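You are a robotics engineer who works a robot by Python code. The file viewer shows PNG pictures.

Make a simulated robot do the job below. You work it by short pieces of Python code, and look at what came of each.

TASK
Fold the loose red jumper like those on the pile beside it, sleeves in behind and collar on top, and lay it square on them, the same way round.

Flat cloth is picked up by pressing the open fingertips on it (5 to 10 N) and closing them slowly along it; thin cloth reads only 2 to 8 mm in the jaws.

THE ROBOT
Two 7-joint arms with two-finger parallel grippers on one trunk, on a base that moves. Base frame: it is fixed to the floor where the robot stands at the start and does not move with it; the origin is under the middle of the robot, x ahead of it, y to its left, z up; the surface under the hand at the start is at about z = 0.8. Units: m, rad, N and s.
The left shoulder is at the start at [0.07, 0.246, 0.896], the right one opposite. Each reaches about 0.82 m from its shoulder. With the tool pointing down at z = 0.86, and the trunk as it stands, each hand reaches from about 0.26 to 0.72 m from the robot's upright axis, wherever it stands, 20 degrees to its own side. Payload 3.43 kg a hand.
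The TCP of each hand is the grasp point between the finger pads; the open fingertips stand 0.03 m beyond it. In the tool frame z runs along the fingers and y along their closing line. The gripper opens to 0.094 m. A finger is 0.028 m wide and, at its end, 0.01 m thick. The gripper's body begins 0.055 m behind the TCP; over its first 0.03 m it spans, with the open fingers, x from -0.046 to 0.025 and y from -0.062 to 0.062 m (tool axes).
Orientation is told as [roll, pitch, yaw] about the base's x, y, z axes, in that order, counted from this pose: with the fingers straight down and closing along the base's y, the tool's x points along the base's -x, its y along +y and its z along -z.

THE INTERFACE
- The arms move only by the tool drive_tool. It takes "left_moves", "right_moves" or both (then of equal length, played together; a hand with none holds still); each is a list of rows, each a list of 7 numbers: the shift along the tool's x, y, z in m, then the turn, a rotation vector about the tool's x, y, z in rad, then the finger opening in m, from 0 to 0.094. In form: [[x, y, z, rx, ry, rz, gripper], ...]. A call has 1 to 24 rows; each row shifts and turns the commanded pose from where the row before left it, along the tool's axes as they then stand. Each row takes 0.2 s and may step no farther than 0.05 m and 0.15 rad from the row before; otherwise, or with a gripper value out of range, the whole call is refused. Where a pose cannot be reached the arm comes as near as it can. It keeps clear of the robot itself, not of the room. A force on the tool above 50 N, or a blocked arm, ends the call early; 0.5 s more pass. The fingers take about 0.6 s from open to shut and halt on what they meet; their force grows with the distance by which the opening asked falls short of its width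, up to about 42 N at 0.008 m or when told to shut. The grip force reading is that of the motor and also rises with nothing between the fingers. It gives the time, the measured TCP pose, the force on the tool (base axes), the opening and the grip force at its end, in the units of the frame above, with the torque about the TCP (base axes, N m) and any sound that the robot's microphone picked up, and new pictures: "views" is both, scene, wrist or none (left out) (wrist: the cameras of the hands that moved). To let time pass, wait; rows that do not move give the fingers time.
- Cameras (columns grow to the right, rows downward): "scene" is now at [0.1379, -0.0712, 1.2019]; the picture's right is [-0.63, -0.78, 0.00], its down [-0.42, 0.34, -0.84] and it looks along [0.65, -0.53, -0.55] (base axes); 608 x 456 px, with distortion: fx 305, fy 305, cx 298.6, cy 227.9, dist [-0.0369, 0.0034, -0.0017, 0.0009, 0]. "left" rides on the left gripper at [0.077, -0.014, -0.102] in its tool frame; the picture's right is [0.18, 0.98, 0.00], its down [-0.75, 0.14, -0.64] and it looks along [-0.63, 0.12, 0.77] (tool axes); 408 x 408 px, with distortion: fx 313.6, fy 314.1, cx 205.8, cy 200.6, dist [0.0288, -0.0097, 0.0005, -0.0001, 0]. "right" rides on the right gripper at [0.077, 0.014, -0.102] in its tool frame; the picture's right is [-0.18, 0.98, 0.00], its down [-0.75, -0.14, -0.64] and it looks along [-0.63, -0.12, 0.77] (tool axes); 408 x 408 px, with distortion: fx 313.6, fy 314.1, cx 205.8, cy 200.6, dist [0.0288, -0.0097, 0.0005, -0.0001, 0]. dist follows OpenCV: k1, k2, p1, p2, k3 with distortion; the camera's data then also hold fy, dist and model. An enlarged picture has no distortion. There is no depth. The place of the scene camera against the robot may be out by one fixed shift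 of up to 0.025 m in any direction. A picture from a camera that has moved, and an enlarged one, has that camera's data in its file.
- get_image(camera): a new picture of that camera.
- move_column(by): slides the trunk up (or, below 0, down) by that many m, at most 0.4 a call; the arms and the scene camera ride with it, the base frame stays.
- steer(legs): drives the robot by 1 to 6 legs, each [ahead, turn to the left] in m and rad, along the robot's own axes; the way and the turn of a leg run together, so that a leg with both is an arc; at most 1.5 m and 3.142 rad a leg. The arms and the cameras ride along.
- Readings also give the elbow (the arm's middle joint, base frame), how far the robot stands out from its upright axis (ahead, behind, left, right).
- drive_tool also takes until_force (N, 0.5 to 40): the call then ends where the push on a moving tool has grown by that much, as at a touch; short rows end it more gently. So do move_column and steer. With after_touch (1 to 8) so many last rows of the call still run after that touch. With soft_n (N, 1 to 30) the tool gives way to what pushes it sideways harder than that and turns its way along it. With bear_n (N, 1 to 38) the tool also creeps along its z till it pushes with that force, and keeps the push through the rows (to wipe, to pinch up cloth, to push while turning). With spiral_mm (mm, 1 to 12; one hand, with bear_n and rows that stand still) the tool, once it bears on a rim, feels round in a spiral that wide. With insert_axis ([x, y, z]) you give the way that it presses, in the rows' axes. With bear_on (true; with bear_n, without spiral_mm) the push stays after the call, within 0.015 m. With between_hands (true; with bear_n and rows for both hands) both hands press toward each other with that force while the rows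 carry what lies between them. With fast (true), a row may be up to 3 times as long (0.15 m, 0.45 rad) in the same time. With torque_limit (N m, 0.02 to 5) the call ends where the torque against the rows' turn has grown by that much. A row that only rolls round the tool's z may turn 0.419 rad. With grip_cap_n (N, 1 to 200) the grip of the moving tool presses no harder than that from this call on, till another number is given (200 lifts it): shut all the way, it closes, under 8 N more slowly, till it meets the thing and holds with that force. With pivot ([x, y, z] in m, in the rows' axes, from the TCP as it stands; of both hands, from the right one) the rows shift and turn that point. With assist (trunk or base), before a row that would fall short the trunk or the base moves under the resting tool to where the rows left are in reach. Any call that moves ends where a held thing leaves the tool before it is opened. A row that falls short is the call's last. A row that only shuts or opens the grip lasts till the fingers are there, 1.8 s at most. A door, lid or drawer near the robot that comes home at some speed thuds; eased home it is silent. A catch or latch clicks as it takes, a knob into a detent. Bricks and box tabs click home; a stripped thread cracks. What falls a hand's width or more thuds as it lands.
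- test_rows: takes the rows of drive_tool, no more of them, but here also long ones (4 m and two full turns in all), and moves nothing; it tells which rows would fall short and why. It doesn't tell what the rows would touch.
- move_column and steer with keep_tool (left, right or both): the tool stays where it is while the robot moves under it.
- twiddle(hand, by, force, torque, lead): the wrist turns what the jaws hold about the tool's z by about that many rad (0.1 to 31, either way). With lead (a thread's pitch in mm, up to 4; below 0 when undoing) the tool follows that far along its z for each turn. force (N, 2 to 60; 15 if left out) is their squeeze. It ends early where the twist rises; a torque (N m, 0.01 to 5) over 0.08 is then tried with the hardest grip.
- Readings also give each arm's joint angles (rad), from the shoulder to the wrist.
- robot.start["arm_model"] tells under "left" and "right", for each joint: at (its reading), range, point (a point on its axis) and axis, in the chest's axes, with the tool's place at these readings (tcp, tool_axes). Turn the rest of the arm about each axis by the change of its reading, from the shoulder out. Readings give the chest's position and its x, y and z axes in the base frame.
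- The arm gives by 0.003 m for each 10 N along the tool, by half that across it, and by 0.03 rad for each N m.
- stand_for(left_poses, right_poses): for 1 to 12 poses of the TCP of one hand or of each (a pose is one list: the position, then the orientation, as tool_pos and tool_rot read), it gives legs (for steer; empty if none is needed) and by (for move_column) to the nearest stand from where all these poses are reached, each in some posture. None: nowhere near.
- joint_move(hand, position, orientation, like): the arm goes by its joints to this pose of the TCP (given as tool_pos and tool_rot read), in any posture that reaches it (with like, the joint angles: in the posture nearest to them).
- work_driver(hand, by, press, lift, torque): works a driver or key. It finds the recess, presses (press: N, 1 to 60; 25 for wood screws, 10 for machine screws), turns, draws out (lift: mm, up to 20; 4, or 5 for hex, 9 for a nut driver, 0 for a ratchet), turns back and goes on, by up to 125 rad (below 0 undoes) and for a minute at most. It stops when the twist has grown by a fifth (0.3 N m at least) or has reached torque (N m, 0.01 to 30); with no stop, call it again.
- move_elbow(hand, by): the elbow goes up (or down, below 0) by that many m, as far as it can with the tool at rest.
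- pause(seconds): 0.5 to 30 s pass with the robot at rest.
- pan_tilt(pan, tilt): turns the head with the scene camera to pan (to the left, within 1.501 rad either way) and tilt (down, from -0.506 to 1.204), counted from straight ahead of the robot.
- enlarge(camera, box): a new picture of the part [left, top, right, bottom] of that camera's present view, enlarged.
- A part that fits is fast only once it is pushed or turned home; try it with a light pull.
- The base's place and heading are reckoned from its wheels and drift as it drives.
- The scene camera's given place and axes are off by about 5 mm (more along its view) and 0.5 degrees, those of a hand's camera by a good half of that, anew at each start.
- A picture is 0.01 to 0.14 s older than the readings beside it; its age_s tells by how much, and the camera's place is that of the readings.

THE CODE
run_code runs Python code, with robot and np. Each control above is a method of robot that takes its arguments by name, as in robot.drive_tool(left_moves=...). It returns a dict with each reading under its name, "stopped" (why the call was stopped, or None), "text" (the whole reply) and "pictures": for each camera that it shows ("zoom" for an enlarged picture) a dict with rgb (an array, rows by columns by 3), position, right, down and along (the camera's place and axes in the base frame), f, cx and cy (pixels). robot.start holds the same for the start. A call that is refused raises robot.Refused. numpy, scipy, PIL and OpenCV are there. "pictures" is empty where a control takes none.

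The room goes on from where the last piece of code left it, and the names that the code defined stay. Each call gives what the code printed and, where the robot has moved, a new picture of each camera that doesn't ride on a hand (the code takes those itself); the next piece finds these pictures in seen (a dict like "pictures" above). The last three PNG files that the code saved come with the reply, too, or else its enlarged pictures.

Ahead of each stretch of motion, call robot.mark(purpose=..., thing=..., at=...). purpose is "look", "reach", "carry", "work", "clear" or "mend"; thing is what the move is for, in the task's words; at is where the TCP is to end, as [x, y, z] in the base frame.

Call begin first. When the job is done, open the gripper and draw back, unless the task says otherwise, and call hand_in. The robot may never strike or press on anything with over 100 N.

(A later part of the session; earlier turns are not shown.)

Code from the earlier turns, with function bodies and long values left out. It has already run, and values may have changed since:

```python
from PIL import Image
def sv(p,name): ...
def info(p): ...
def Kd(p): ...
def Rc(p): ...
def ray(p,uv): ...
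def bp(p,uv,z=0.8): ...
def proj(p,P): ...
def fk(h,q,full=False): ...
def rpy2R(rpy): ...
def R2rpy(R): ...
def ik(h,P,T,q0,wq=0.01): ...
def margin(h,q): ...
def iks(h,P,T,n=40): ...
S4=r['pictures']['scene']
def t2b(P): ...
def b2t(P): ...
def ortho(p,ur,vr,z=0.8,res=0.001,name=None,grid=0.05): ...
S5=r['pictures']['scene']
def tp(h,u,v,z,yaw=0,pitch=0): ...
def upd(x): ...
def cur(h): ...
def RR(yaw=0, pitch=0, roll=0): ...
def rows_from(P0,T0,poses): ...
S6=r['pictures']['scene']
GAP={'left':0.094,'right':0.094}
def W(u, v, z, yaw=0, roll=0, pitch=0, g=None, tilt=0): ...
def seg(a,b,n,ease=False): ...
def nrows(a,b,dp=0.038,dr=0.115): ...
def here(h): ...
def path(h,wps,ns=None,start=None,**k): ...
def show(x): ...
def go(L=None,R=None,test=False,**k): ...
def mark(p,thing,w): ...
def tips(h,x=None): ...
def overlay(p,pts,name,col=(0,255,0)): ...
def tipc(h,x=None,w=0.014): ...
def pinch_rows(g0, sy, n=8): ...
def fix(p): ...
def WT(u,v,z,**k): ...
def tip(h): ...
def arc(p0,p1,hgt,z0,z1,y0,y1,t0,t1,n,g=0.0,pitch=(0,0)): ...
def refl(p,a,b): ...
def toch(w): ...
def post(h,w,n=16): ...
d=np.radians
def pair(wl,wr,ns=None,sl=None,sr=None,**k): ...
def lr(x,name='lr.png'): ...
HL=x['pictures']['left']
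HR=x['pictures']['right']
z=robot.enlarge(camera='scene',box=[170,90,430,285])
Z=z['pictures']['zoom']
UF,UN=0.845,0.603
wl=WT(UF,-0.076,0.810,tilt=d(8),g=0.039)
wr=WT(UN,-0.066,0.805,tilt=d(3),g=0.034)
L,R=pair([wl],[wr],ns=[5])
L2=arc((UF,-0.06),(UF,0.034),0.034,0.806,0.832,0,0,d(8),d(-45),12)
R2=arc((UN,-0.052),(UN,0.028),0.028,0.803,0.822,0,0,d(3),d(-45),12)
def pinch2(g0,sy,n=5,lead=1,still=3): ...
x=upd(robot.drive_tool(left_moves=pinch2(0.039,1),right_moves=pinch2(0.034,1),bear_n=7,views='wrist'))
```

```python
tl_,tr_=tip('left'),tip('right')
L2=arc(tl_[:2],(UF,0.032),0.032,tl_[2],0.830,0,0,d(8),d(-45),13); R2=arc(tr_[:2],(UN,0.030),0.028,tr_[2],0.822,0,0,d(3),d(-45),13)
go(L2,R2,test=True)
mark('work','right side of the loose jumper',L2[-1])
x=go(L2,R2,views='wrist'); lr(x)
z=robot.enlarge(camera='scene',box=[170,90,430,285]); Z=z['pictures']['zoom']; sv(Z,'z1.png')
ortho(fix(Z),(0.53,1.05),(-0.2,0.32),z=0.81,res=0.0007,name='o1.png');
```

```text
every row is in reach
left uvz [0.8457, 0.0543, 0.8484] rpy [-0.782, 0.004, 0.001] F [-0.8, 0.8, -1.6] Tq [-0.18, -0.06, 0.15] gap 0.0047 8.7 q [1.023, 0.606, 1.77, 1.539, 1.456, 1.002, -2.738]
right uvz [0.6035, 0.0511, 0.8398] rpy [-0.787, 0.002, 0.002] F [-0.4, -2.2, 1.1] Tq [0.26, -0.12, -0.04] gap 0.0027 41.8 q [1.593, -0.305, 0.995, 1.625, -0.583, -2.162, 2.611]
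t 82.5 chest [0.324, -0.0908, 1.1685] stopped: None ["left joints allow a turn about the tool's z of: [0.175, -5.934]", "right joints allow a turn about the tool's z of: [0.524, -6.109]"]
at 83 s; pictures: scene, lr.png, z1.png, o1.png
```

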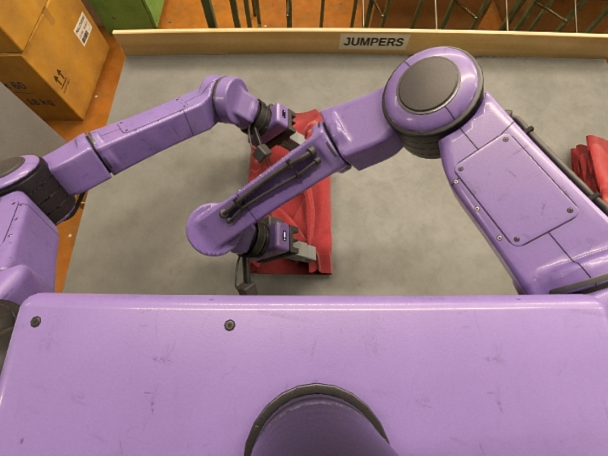

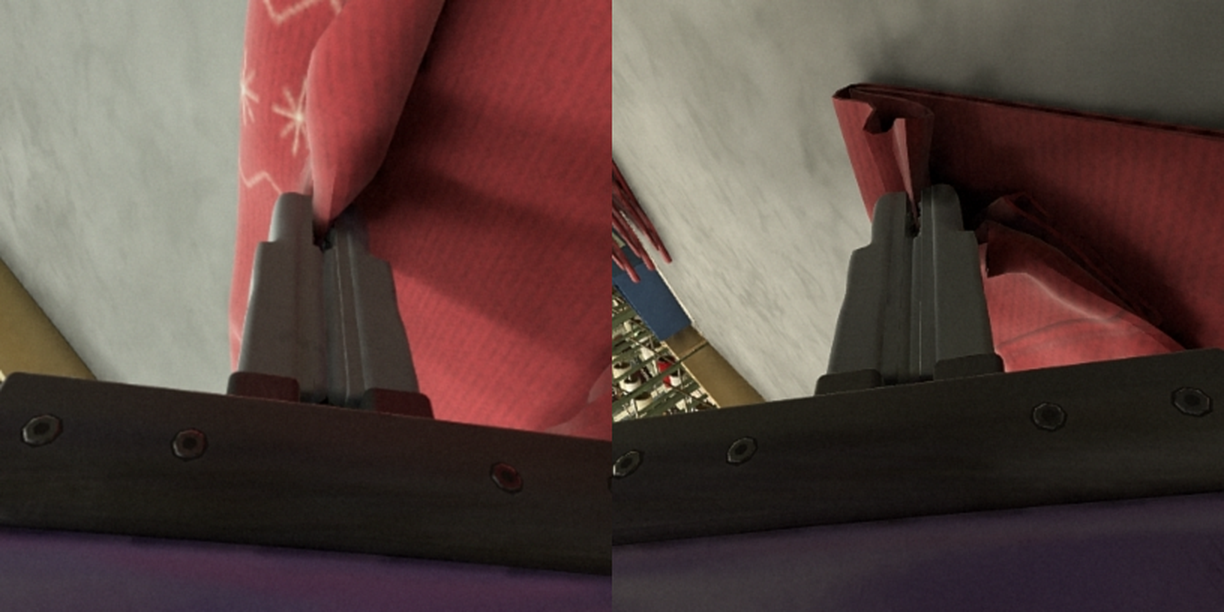

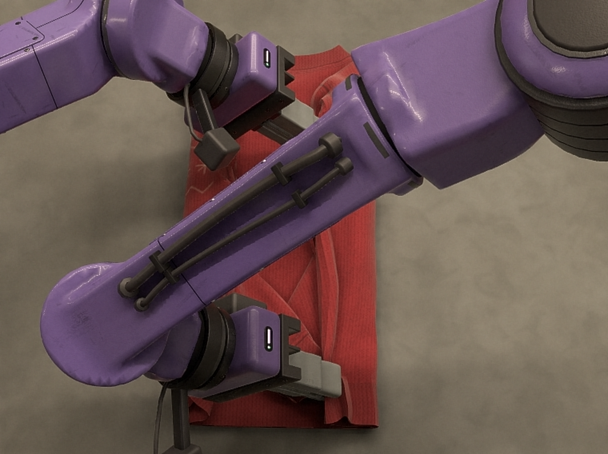

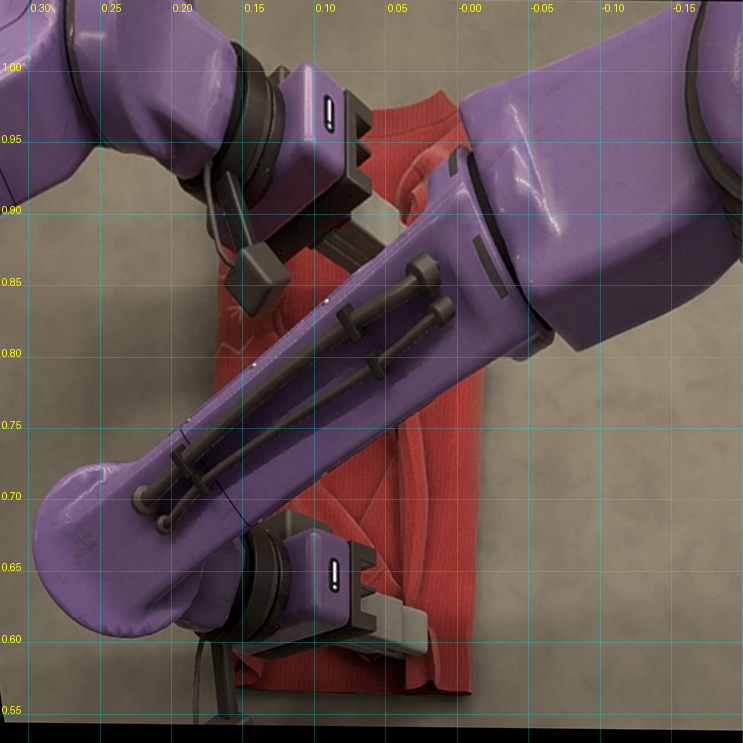

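```python
wl=[WT(UF,0.028,0.833,tilt=d(-38),g=0.024),WT(UF,0.078,0.832,tilt=d(-15),g=0.024),WT(UF-0.01,0.11,0.88,tilt=d(-10),g=0.039),WT(0.78,0.29,0.90,yaw=d(15),g=0.039)]
wr=[WT(UN,0.026,0.825,tilt=d(-38),g=0.024),WT(UN,0.075,0.824,tilt=d(-15),g=0.024),WT(UN,0.07,0.875,tilt=d(-10),g=0.034),WT(0.63,-0.12,0.90,yaw=d(15),g=0.034)]
L,R=pair(wl,wr,ns=[3,5,3,7]); go(L,R,test=True)
mark('clear','right side of the loose jumper',wl[-1])
x=go(L,R,views='wrist'); lr(x)
z=robot.enlarge(camera='scene',box=[170,90,430,285]); Z=z['pictures']['zoom']; sv(Z,'z1.png')
ortho(fix(Z),(0.53,1.05),(-0.2,0.32),z=0.81,res=0.0007,name='o1.png');
```

```text
right hand would fall short: row 18 (row 18: joint 4 at its end (1 is at the shoulder); short by 0.01 m and 0.017 rad; the last pose is in reach with the trunk moved by 0.05 m; with assist the robot looks for a place from which the rows are in reach)
left uvz [0.7799, 0.29, 0.9289] rpy [-0.002, -0.004, 0.261] F [-0.9, -1.4, 0.0] Tq [0.2, -0.14, -0.01] gap 0.0385 0.1 q [1.602, 1.11, 1.391, 2.049, 0.986, 1.712, -2.449]
right uvz [0.6317, -0.1093, 0.9289] rpy [-0.01, 0.01, 0.25] F [-0.2, -0.4, -0.3] Tq [0.04, -0.03, 0.0] gap 0.0337 0.0 q [1.461, 1.059, 1.477, 2.51, -1.173, -1.833, 1.773]
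t 87.1 chest [0.3247, -0.0905, 1.1683] stopped: None ['right hand out of reach, approached as far as the arm can: row 18 (row 18: joint 4 at its end (1 is at the shoulder); short by 0.01 m and 0.017 rad)', "left joints allow a turn about the tool's z of: [0.524, -6.109]", "right joints allow a turn about the tool's z of: [1.222, -4.887]"]
at 87 s; pictures: scene, lr.png, z1.png, o1.png
```

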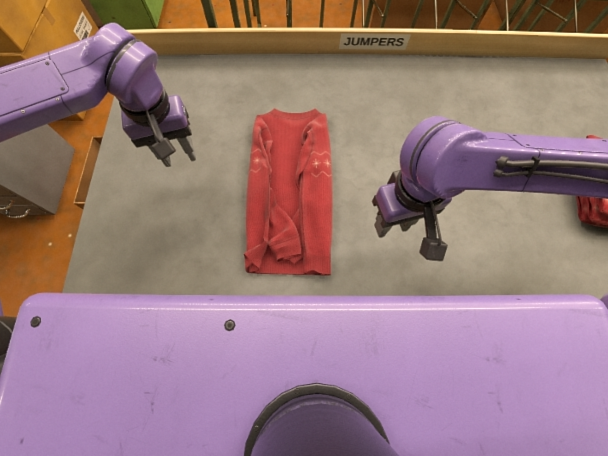

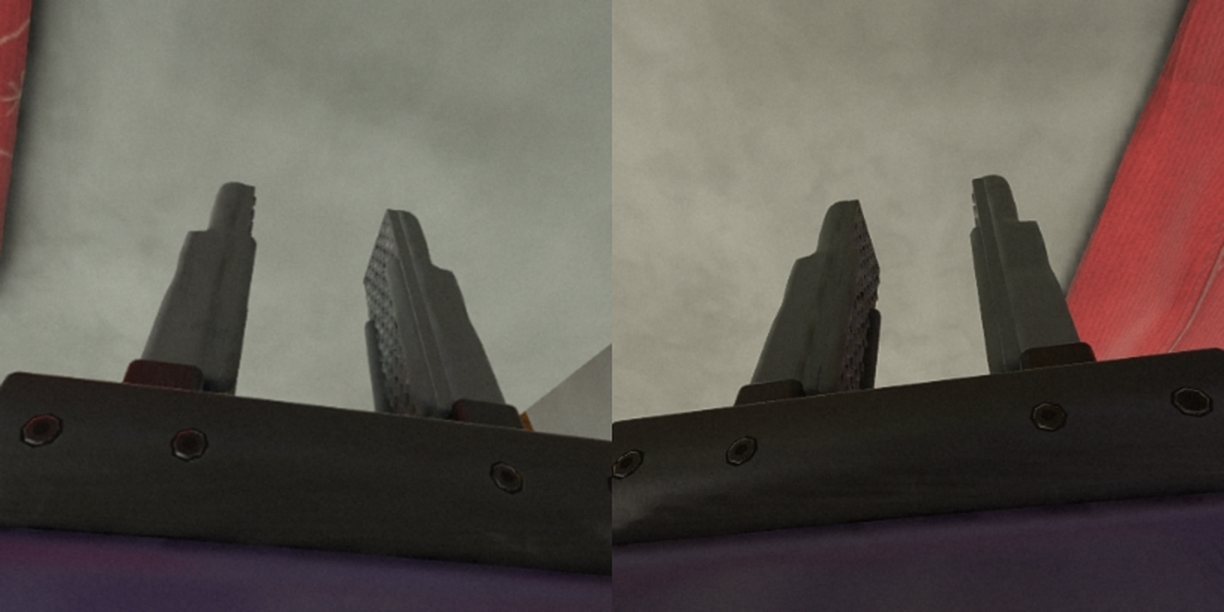

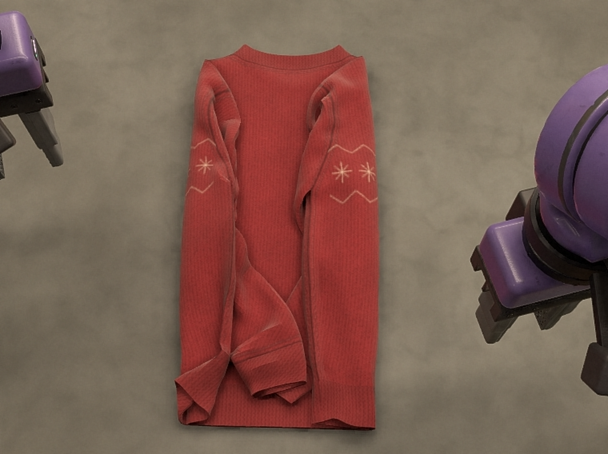

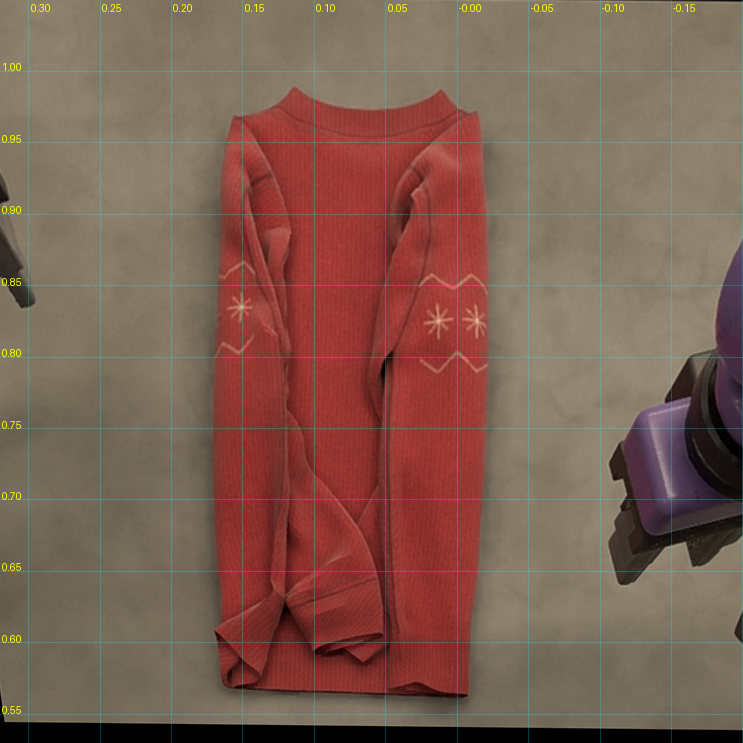

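```python
z=robot.enlarge(camera='scene',box=[235,105,345,190]); sv(z['pictures']['zoom'],'z1.png')
z=robot.enlarge(camera='scene',box=[230,195,340,280]); sv(z['pictures']['zoom'],'z2.png')
z=robot.enlarge(camera='left',box=[0,0,100,200]); sv(z['pictures']['zoom'],'z3.png')
print('legs',np.round(b2t(bp(S5,[(194,247),(463,247),(483,247)],0.0)),3), np.round(b2t(bp(S4,[(327,335),(338,324)],0.0)),3))
print('pile',np.round(b2t(bp(fix(S6),[(577,222),(572,150),(578,145),(587,137)],0.81)),3))
```

```text
legs [[ 0.568  0.508  0.   ]
 [ 0.56  -0.809  0.   ]
 [ 0.559 -0.91   0.   ]] [[ 0.569 -0.824  0.   ]
 [ 0.564 -0.916  0.   ]]
pile [[ 0.67  -0.557  0.81 ]
 [ 0.858 -0.611  0.81 ]
 [ 0.873 -0.632  0.81 ]
 [ 0.897 -0.665  0.81 ]]
at 87 s; pictures: z1.png, z2.png, z3.png
```

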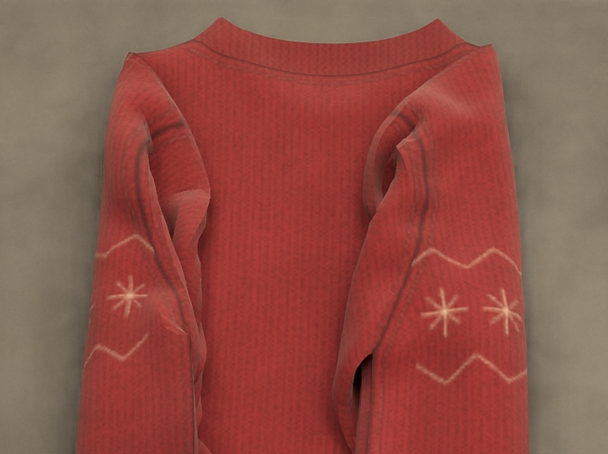

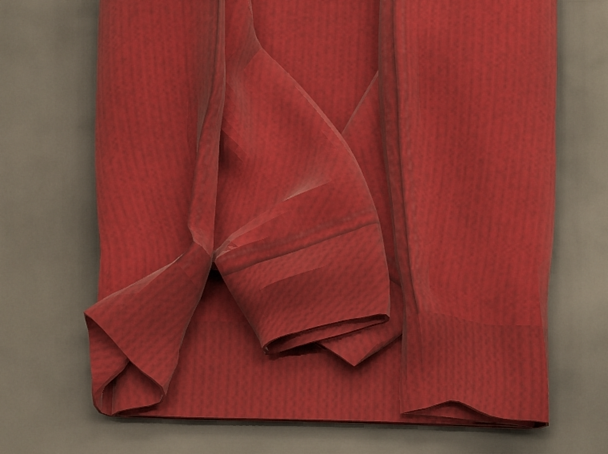

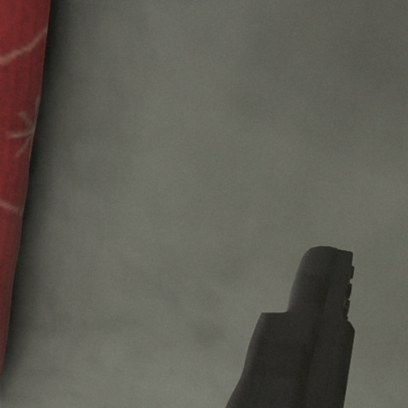

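```python
Y=d(90)
wl=[WT(0.60,0.235,0.85,yaw=Y,roll=d(-5),g=0.034),WT(0.581,0.20,0.8145,yaw=Y,roll=d(-5),g=0.034),WT(0.581,0.108,0.8145,yaw=Y,roll=d(-5),g=0.034),WT(0.58,0.112,0.84,yaw=Y,roll=d(-8),g=0.034),WT(0.579,0.132,0.84,yaw=Y,roll=d(-10),g=0.034)]
wr=[WT(0.61,-0.075,0.865,yaw=d(70),roll=d(5),g=0.034),WT(0.60,-0.06,0.86,yaw=d(80),roll=d(8),g=0.034),WT(0.585,-0.04,0.85,yaw=Y,roll=d(10),g=0.034),WT(0.58,-0.02,0.845,yaw=Y,roll=d(10),g=0.034),WT(0.575,0.016,0.84,yaw=Y,roll=d(10),g=0.034)]
L,R=pair(wl,wr,ns=[11,2,7,2,2]); go(L,R,test=True)
```

```text
left hand would fall short: row 9, 10, 11, 24 (row 9: joint 4 at its end (1 is at the shoulder); short by 0.006 m and 0.035 rad; the last pose is in reach with the trunk moved by 0.05 m; with assist the robot looks for a place from which the rows are in reach)
right hand would fall short: row 3, 12 (row 3: joint 4 at its end (1 is at the shoulder); short by 0.005 m and 0.087 rad; another posture of the arm reaches the last pose; with assist the robot looks for a place from which the rows are in reach)
at 87 s; pictures: scene
```

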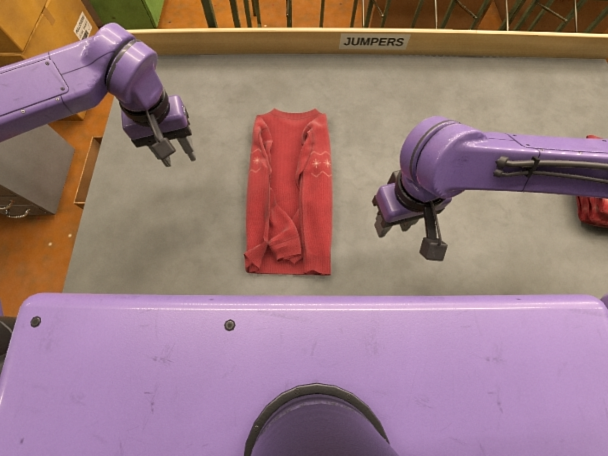

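```python
mark('reach','hem of the loose jumper',wl[-1])
x=upd(robot.move_column(by=0.08)); show(x)
L,R=pair(wl,wr,ns=[11,2,7,2,2]); go(L,R,test=True)
```

```text
left uvz [0.78, 0.2902, 1.0086] rpy [-0.002, -0.004, 0.261] F [-0.2, -1.8, -0.6] Tq [0.24, -0.04, -0.01] gap 0.0385 0.1 q [1.588, 1.112, 1.403, 2.047, 0.979, 1.717, -2.454]
right uvz [0.6315, -0.1091, 1.0081] rpy [-0.012, 0.01, 0.249] F [0.1, -0.5, -0.5] Tq [0.07, 0.01, -0.02] gap 0.0337 0.1 q [1.459, 1.056, 1.473, 2.508, -1.178, -1.833, 1.778]
t 88.7 chest [0.3244, -0.0907, 1.2491] stopped: None []
every row is in reach
at 89 s; pictures: scene
```

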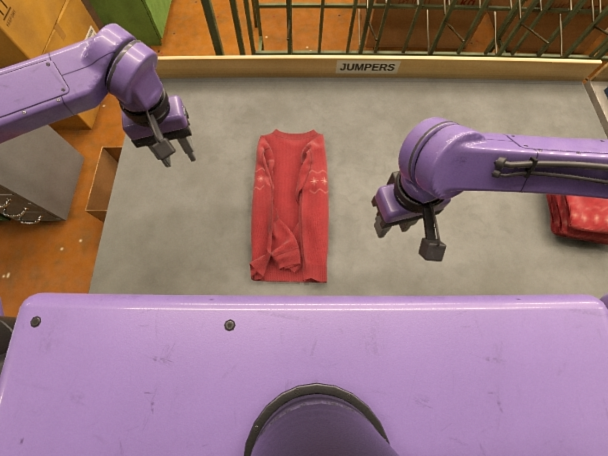

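```python
ZP=robot.enlarge(camera='scene',box=[520,170,608,260])['pictures']['zoom']
x=go(L,R,views='wrist'); lr(x); HL=x['pictures']['left']; HR=x['pictures']['right']
ortho(HL,(0.50,0.72),(-0.05,0.21),z=0.806,res=0.0005,name='o1.png',grid=0.02)
ortho(HR,(0.50,0.72),(-0.05,0.21),z=0.806,res=0.0005,name='o2.png',grid=0.02);
```

```text
left uvz [0.5784, 0.1358, 0.8712] rpy [0.002, 0.176, 1.571] F [-0.8, -0.6, -1.5] Tq [0.05, -0.11, 0.01] gap 0.0356 0.0 q [0.998, 0.864, 1.333, 2.386, 0.379, 1.473, -0.349]
right uvz [0.5744, 0.011, 0.8696] rpy [-0.002, -0.175, 1.566] F [-0.2, -0.2, -0.4] Tq [0.07, -0.04, -0.01] gap 0.0337 0.0 q [1.018, 0.658, 1.325, 2.299, -1.873, -1.532, 0.614]
t 94.1 chest [0.3238, -0.091, 1.2491] stopped: None ["left joints allow a turn about the tool's z of: [5.061, -4.538]", "right joints allow a turn about the tool's z of: [2.443, -4.712]"]
at 94 s; pictures: scene, lr.png, o1.png, o2.png
```

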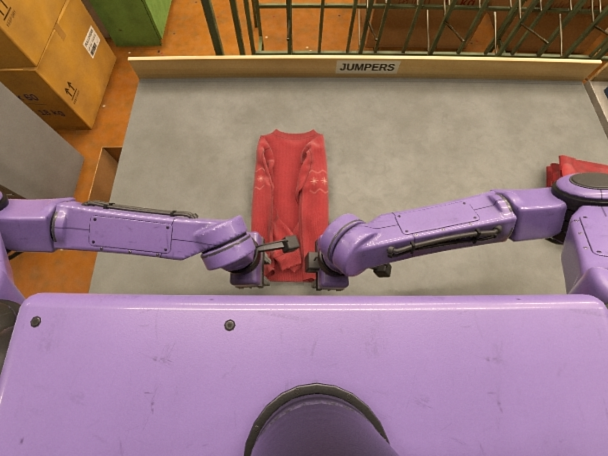

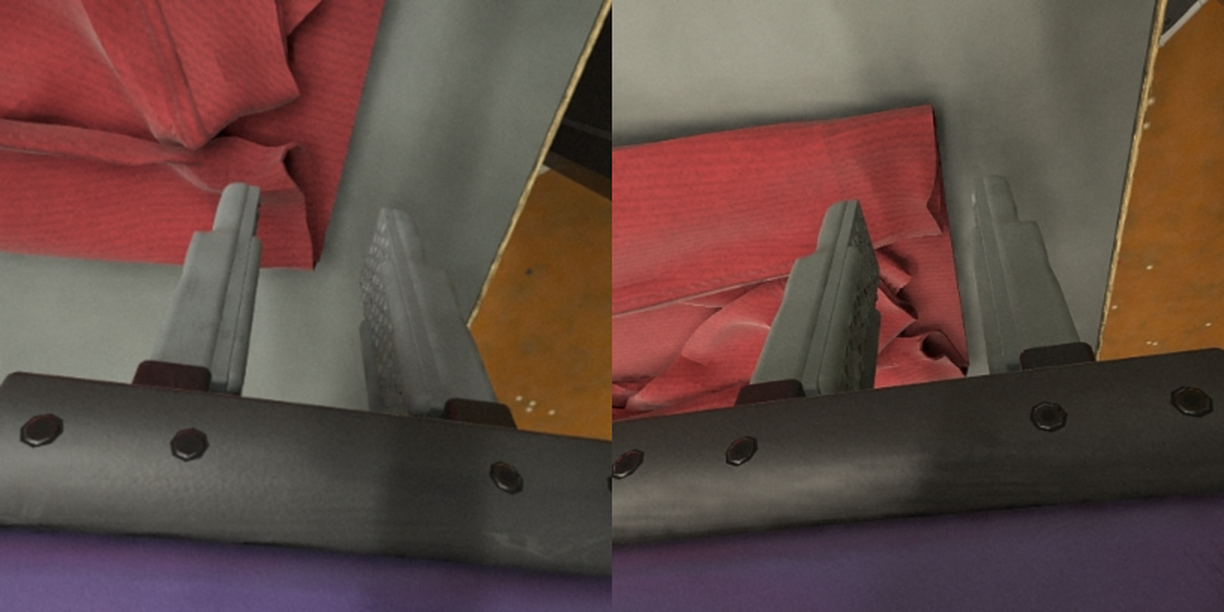

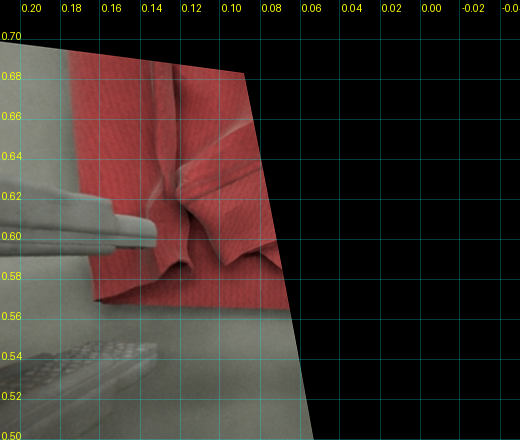

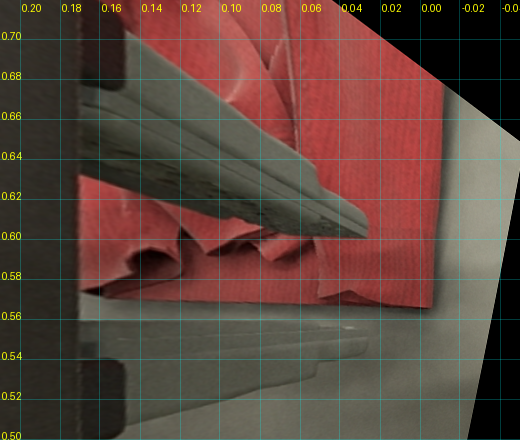

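```python
def pinch2(g0,sy,n=5,lead=1,still=3):
    gs=[g0]*still+list(np.linspace(g0,0.014,n+1)[1:])+[0.0]*3
    ge=np.maximum(np.array(gs),0.005); sh=np.r_[0,-np.diff(ge)/2]
    sh=0.7*np.r_[sh[lead:],np.zeros(lead)]+0.3*sh
    return [[0,float(sy*s),0,0,0,0,float(g)] for s,g in zip(sh,gs)]
wl=WT(0.581,0.137,0.808,yaw=Y,roll=d(-8),g=0.036); wr=WT(0.580,0.015,0.808,yaw=Y,roll=d(8),g=0.036)
L,R=pair([wl],[wr],ns=[3]); go(L,R,test=True)
x=go(L,R)
robot.mark(purpose='work',thing='hem of the loose jumper',at=t2b([0.596,0.14,0.835]).tolist())
x=upd(robot.drive_tool(left_moves=pinch2(0.036,-1),right_moves=pinch2(0.036,-1),bear_n=7,views='wrist')); GAP['left']=GAP['right']=0; show(x)
lr(x); print(tip('left'),tip('right'))
```

```text
every row is in reach
left uvz [0.5816, 0.1419, 0.8372] rpy [0.002, 0.141, 1.573] F [0.0, -0.5, 0.4] Tq [0.05, -0.01, 0.0] gap 0.0356 0.1 q [0.948, 0.836, 1.311, 2.297, 0.339, 1.443, -0.361]
right uvz [0.58, 0.0108, 0.8381] rpy [0.0, -0.138, 1.575] F [-0.7, 0.0, 0.7] Tq [0.0, -0.12, -0.01] gap 0.0367 0.1 q [0.99, 0.618, 1.29, 2.203, -1.913, -1.501, 0.578]
t 95.3 chest [0.3239, -0.0906, 1.2483] stopped: None ["left joints allow a turn about the tool's z of: [4.887, -4.538]", "right joints allow a turn about the tool's z of: [2.618, -4.538]"]
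left uvz [0.5949, 0.1406, 0.8351] rpy [-0.005, 0.138, 1.571] F [-2.9, -0.1, 7.7] Tq [0.12, -0.15, 0.03] gap 0.0049 5.8 q [0.963, 0.822, 1.321, 2.258, 0.372, 1.431, -0.38]
right uvz [0.5939, 0.0121, 0.8361] rpy [0.003, -0.138, 1.577] F [-1.6, 0.7, 7.8] Tq [-0.05, 0.02, -0.03] gap 0.0047 7.3 q [1.012, 0.609, 1.299, 2.159, -1.878, -1.475, 0.529]
t 97.7 chest [0.3225, -0.0901, 1.2483] stopped: None ["left joints allow a turn about the tool's z of: [4.887, -4.538]", "right joints allow a turn about the tool's z of: [2.618, -3.665]"]
[0.59509278 0.13648789 0.80538558] [0.59381147 0.01621782 0.80638534]
at 98 s; pictures: scene, lr.png
```

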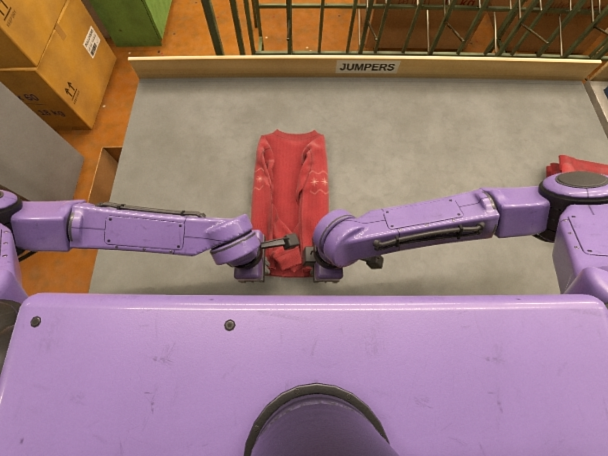

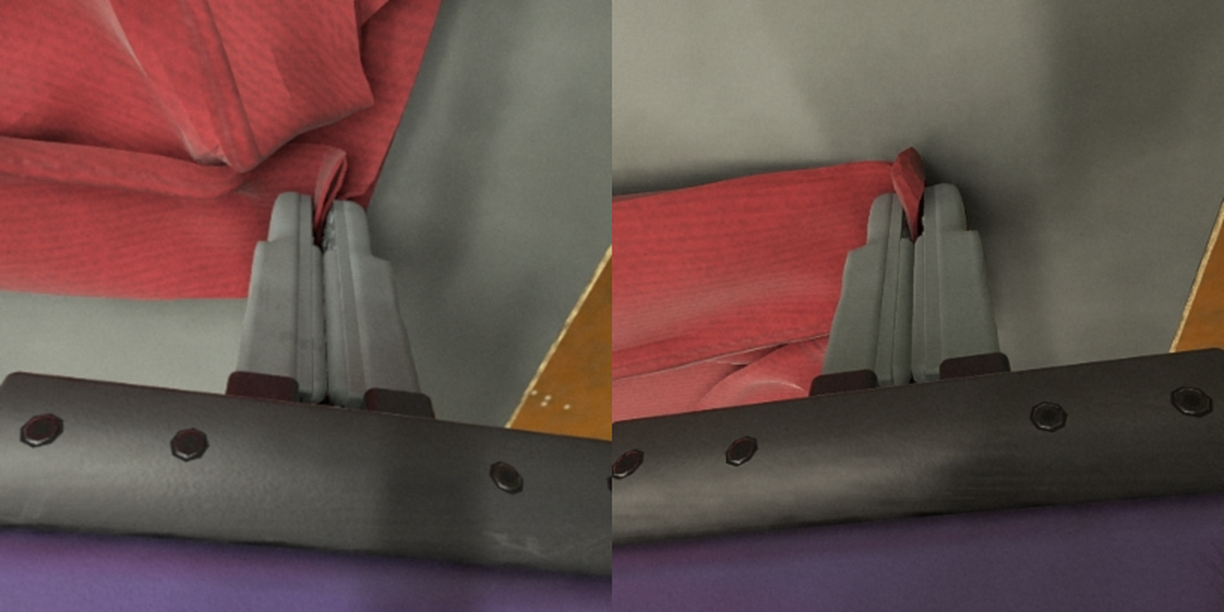

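```python
VL,VR=0.137,0.016
def hem(pts,dv=0):
    return [WT(u,VL+dv,z,yaw=Y,roll=d(-9),pitch=d(p),g=g) for u,z,p,g in pts],[WT(u,VR+dv,z,yaw=Y,roll=d(9),pitch=d(p),g=g) for u,z,p,g in pts]
pts=[(0.597,0.825,0,0),(0.604,0.85,1,0),(0.616,0.878,2,0),(0.634,0.905,4,0),(0.657,0.928,6,0),(0.683,0.945,8,0),(0.71,0.955,10,0)]
L,R=pair(*hem(pts),ns=[2,1,1,1,1,1,2]); go(L,R,test=True)
mark('work','hem of the loose jumper',L[-1])
x=go(L,R,views='wrist'); lr(x)
z=robot.enlarge(camera='scene',box=[200,110,400,290]); Z=z['pictures']['zoom']; sv(Z,'z1.png')
```

```text
every row is in reach
left uvz [0.7181, 0.1423, 0.9814] rpy [0.182, 0.157, 1.603] F [-1.4, -1.9, -2.0] Tq [0.13, -0.16, -0.04] gap 0.0032 42.1 q [1.304, 0.798, 1.607, 2.049, 1.033, 1.705, -0.829]
right uvz [0.7161, 0.01, 0.982] rpy [0.176, -0.159, 1.54] F [0.3, 0.5, 0.1] Tq [-0.01, -0.03, -0.01] gap 0.0043 5.5 q [1.337, 0.611, 1.576, 1.962, -1.08, -1.686, 0.279]
t 100.1 chest [0.3241, -0.0907, 1.248] stopped: None ["left joints allow a turn about the tool's z of: [2.269, -4.712]", "right joints allow a turn about the tool's z of: [4.189, -3.491]"]
at 101 s; pictures: scene, lr.png, z1.png
```

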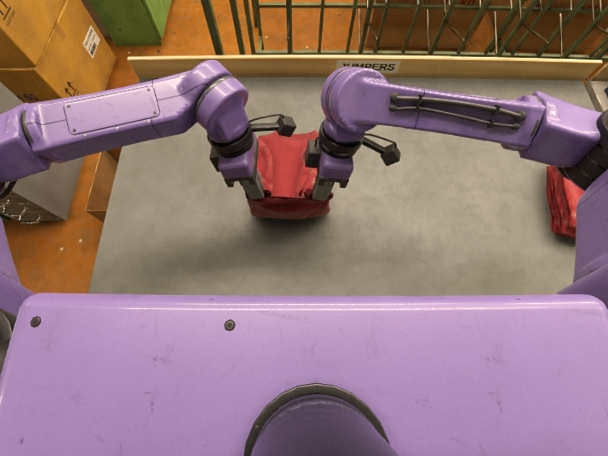

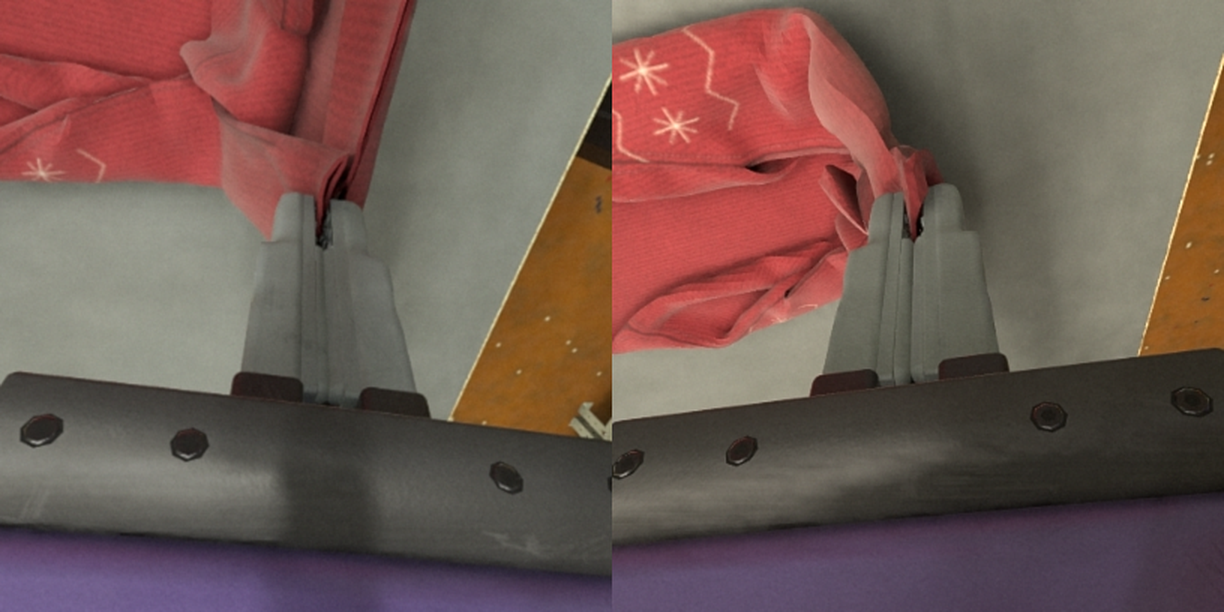

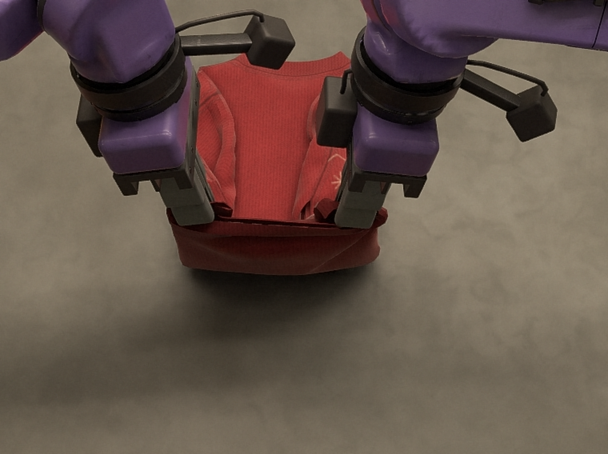

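```python
robot.mark(purpose='work',thing='hem of the loose jumper',at=t2b([0.848,0.142,0.981]).tolist())
x=upd(robot.steer(legs=[[0.13,0.0]])); show(x); print(x['robot x, y, heading'], b2t(x['robot x, y, heading'][:2]+[0]))
xl=robot.get_image(camera='left'); xr=robot.get_image(camera='right')
lr({'pictures':{'left':xl['pictures']['left'],'right':xr['pictures']['right']}})
z=robot.enlarge(camera='scene',box=[200,130,400,290]); Z=z['pictures']['zoom']; sv(Z,'z1.png')
ortho(fix(Z),(0.68,1.08),(-0.14,0.28),z=0.808,res=0.0007,name='o1.png');print(tip('left'),tip('right'))
```

```text
left uvz [0.8475, 0.1386, 0.9816] rpy [0.18, 0.157, 1.601] F [-0.5, -2.3, -1.5] Tq [0.25, -0.02, -0.06] gap 0.0032 42.8 q [1.304, 0.799, 1.607, 2.049, 1.033, 1.705, -0.829]
right uvz [0.8456, 0.0064, 0.9823] rpy [0.175, -0.159, 1.537] F [0.8, 0.9, -0.3] Tq [-0.05, 0.06, 0.01] gap 0.0043 5.9 q [1.337, 0.611, 1.574, 1.962, -1.082, -1.686, 0.279]
t 102.5 chest [0.4403, -0.1473, 1.2481] stopped: None []
[0.4366, -0.1457, -0.445] [0.45759252 0.04956948 0.        ]
[0.8422402  0.13382782 0.9524477 ] [0.84055218 0.01124523 0.95313084]
at 103 s; pictures: scene, lr.png, z1.png, o1.png
```

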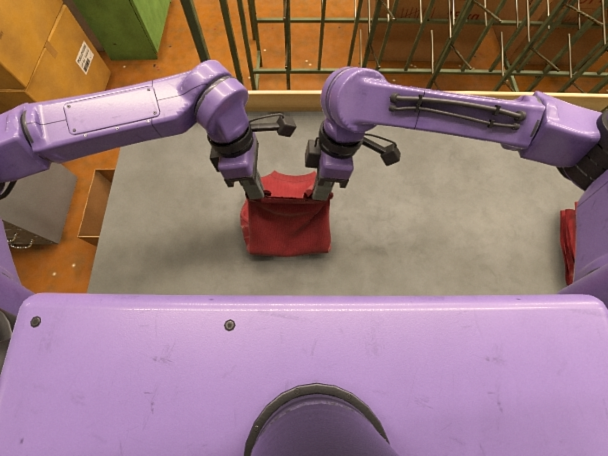

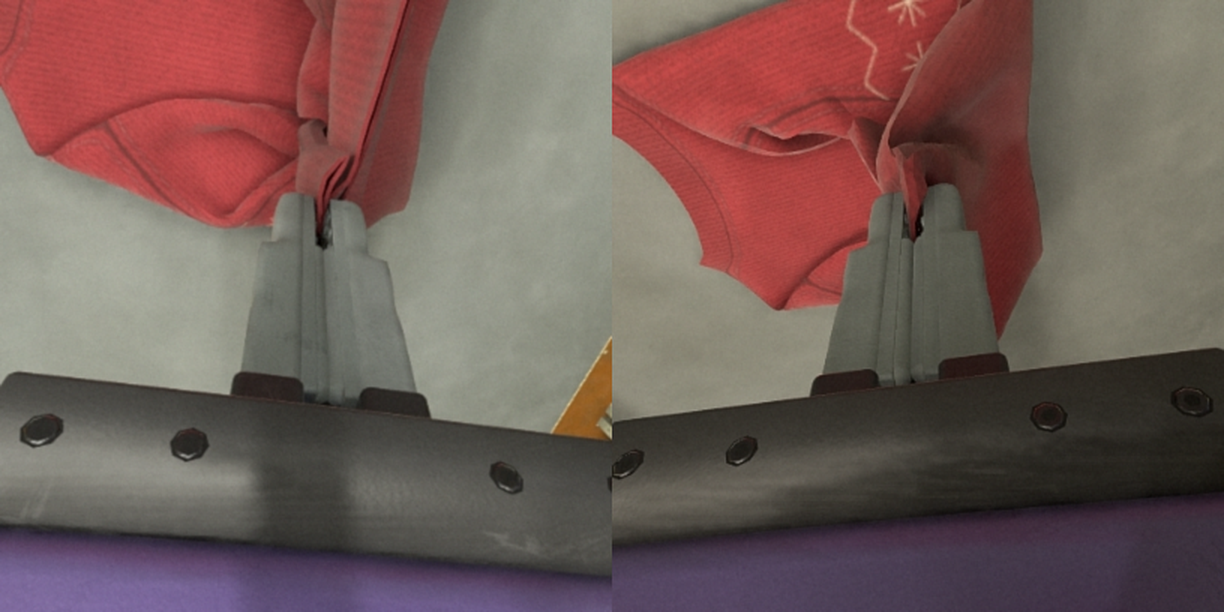

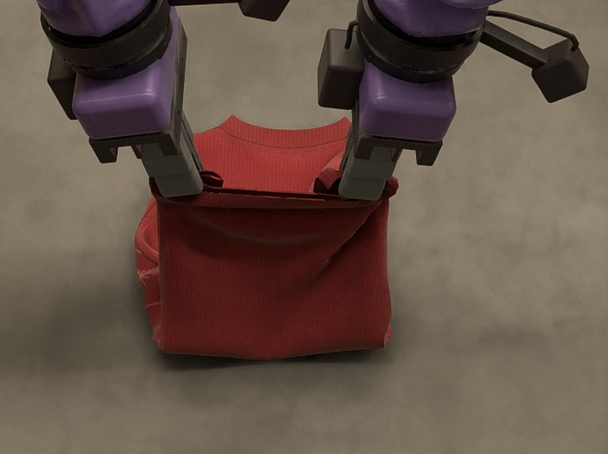

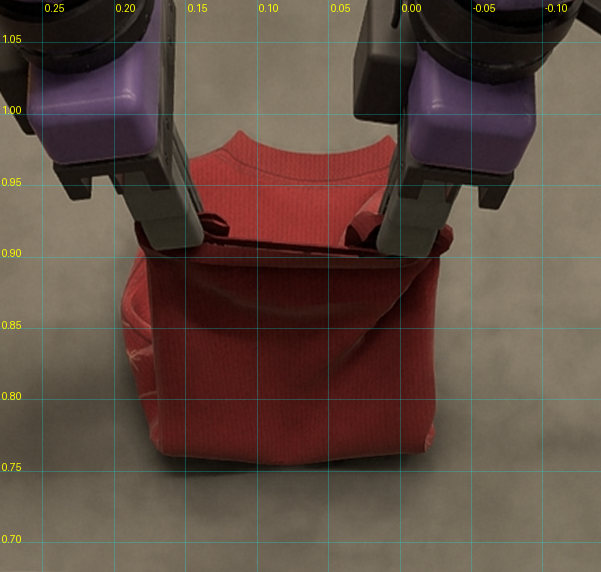

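```python
z=robot.enlarge(camera='scene',box=[222,185,312,260]); sv(z['pictures']['zoom'],'z1.png')
z=robot.enlarge(camera='left',box=[0,0,300,200]); sv(z['pictures']['zoom'],'z2.png')
ortho(xl['pictures']['left'],(0.74,1.04),(-0.0,0.26),z=0.815,res=0.0005,name='o1.png',grid=0.02);
```

```text
at 103 s; pictures: z1.png, z2.png, o1.png
```

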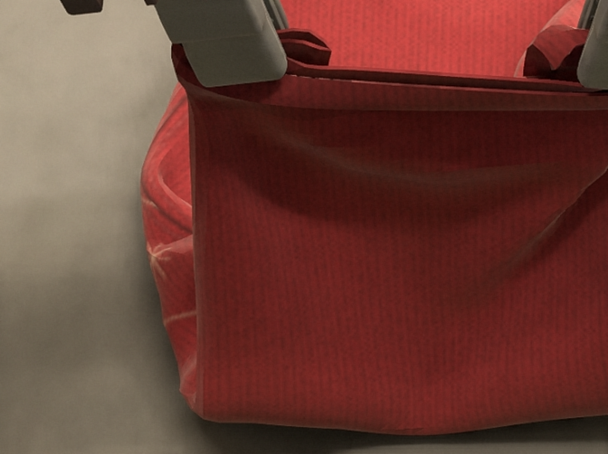

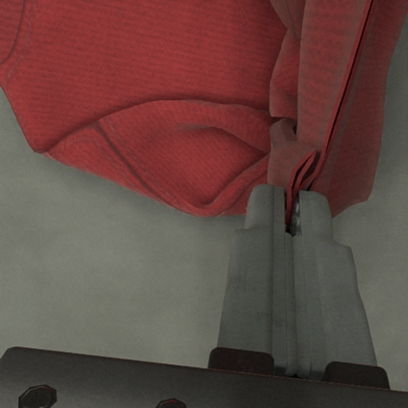

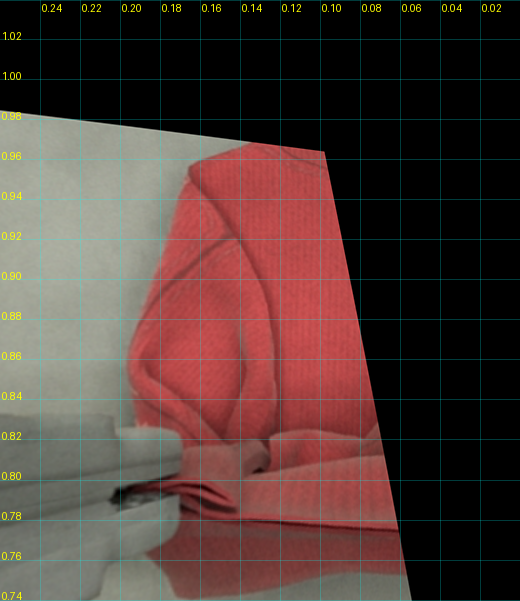

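```python
robot.mark(purpose='mend',thing='hem of the loose jumper',at=t2b([0.595,0.14,0.84]).tolist())
x=upd(robot.steer(legs=[[-0.13,0.0]])); print(x['robot x, y, heading'], b2t(x['robot x, y, heading'][:2]+[0]),tip('left'),tip('right'))
pts=[(0.683,0.943,8,0),(0.657,0.926,6,0),(0.634,0.903,4,0),(0.616,0.876,2,0),(0.603,0.848,1,0),(0.596,0.825,0,0),(0.594,0.811,0,0)]
L,R=pair(*hem(pts),ns=[2,1,1,1,1,1,2]); go(L,R,test=True)
x=go(L,R,views='wrist'); lr(x)
z=robot.enlarge(camera='scene',box=[180,110,400,290]); Z=z['pictures']['zoom']; sv(Z,'z1.png')
ortho(fix(Z),(0.53,1.05),(-0.2,0.32),z=0.81,res=0.0007,name='o1.png');
```

```text
[0.3232, -0.0922, -0.44] [0.33221322 0.050926   0.        ] [0.71500445 0.13599519 0.95165837] [0.7133732  0.01332744 0.95233601]
every row is in reach
left uvz [0.5932, 0.1413, 0.8414] rpy [0.004, 0.159, 1.571] F [0.6, -0.9, 0.9] Tq [0.09, 0.05, 0.0] gap 0.0032 42.5 q [0.99, 0.85, 1.304, 2.292, 0.396, 1.401, -0.367]
right uvz [0.5933, 0.0114, 0.841] rpy [0.002, -0.157, 1.57] F [0.3, -0.3, 0.8] Tq [0.1, 0.02, 0.0] gap 0.0043 5.3 q [1.025, 0.62, 1.292, 2.185, -1.89, -1.456, 0.545]
t 107.2 chest [0.3246, -0.0925, 1.2481] stopped: None ["left joints allow a turn about the tool's z of: [5.061, -4.538]", "right joints allow a turn about the tool's z of: [2.618, -4.538]"]
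at 107 s; pictures: scene, lr.png, z1.png, o1.png
```

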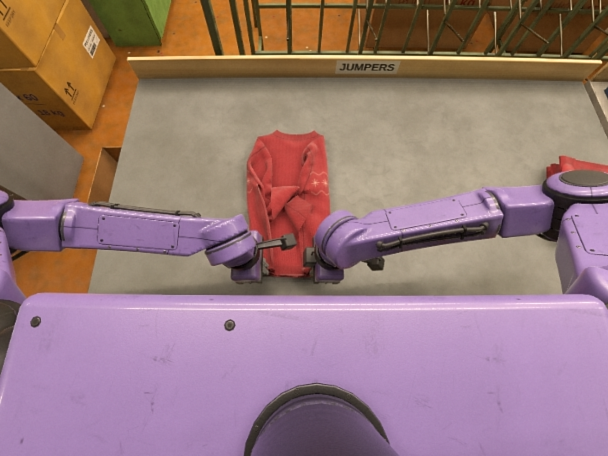

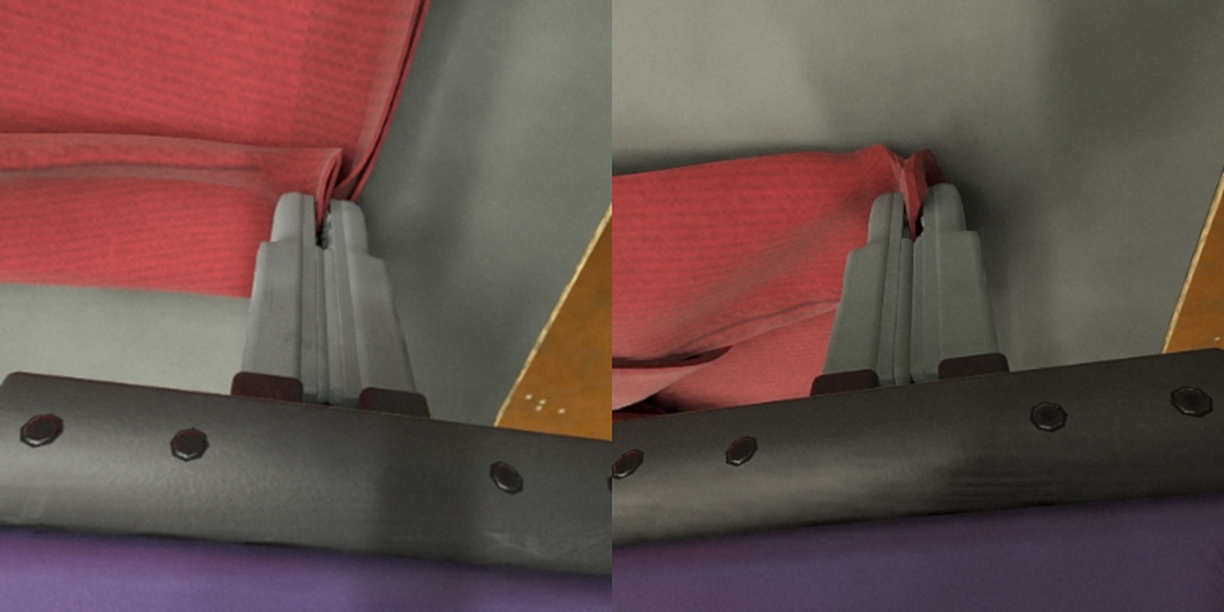

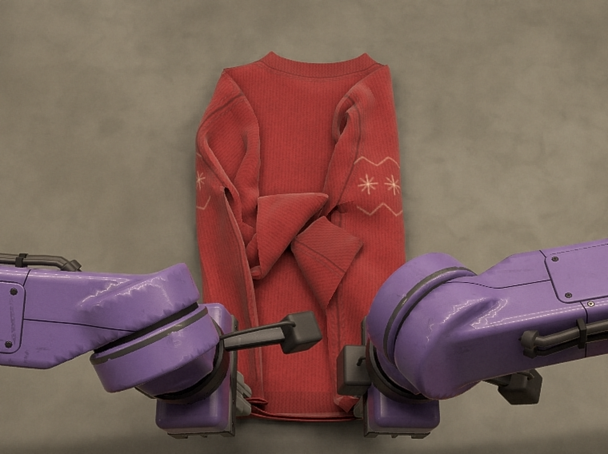

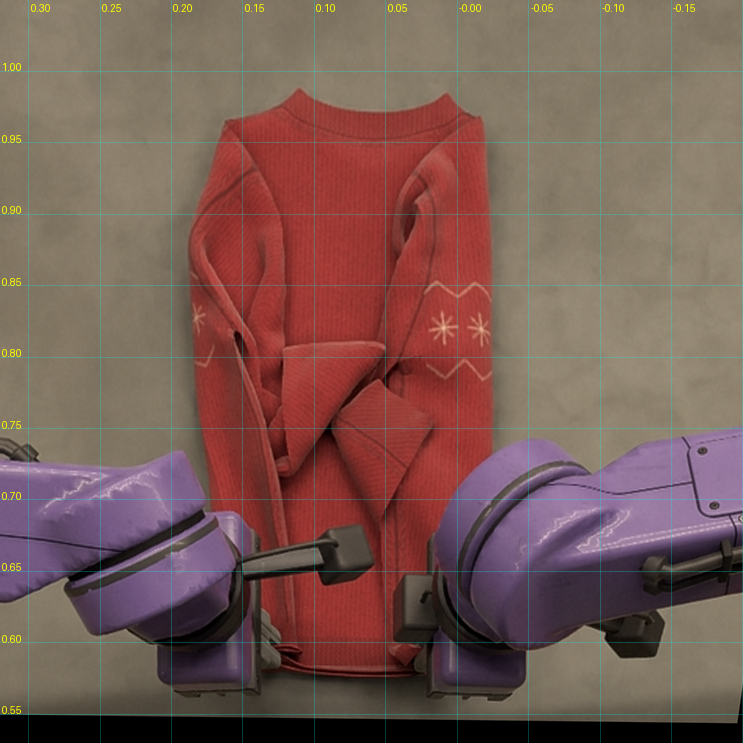

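```python
z=robot.enlarge(camera='scene',box=[235,160,340,240]); sv(z['pictures']['zoom'],'z1.png')
z=robot.enlarge(camera='scene',box=[230,122,335,202]); sv(z['pictures']['zoom'],'z2.png')
```

```text
at 107 s; pictures: z1.png, z2.png
```

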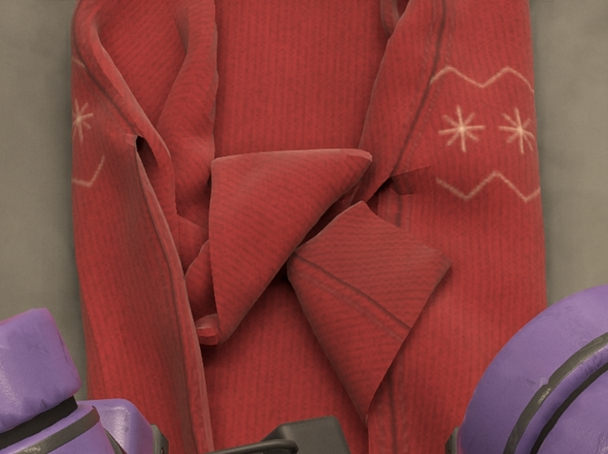

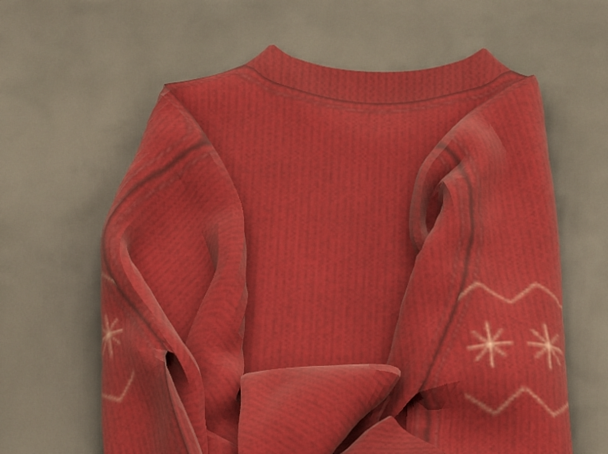

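```python
wl=[WT(0.587,0.137,0.812,yaw=Y,roll=d(-9),g=0.026),WT(0.60,0.15,0.86,yaw=Y,roll=d(-8),g=0.035),WT(0.862,0.133,0.855,yaw=0,g=0.036)]
L=path('left',wl,ns=[2,2,13]); go(L,test=True)
mark('mend','left sleeve and side of the loose jumper',wl[-1])
x=go(L,views='wrist'); HL=x['pictures']['left']; Image.fromarray(HL['rgb']).resize((816,816),Image.LANCZOS).save('l.png')
ortho(HL,(0.76,1.0),(0.0,0.24),z=0.814,res=0.0004,name='o1.png',grid=0.02);
z=robot.enlarge(camera='scene',box=[180,110,400,290]); Z=z['pictures']['zoom']; sv(Z,'z1.png')
```

```text
every row is in reach
left uvz [0.8618, 0.1333, 0.8859] rpy [-0.002, -0.007, 0.002] F [-0.9, -1.0, -0.2] Tq [0.14, -0.13, -0.01] gap 0.0353 0.0 q [1.433, 0.424, 1.262, 1.422, 1.087, 1.405, -2.492]
right uvz [0.5935, 0.0114, 0.8409] rpy [0.002, -0.157, 1.57] F [0.7, 0.0, 0.9] Tq [0.01, 0.09, 0.01] gap 0.0043 5.7 q [1.023, 0.62, 1.29, 2.183, -1.892, -1.454, 0.543]
t 111.5 chest [0.3248, -0.0925, 1.2489] stopped: None ["left joints allow a turn about the tool's z of: [0.524, -6.283]"]
at 112 s; pictures: scene, l.png, o1.png, z1.png
```

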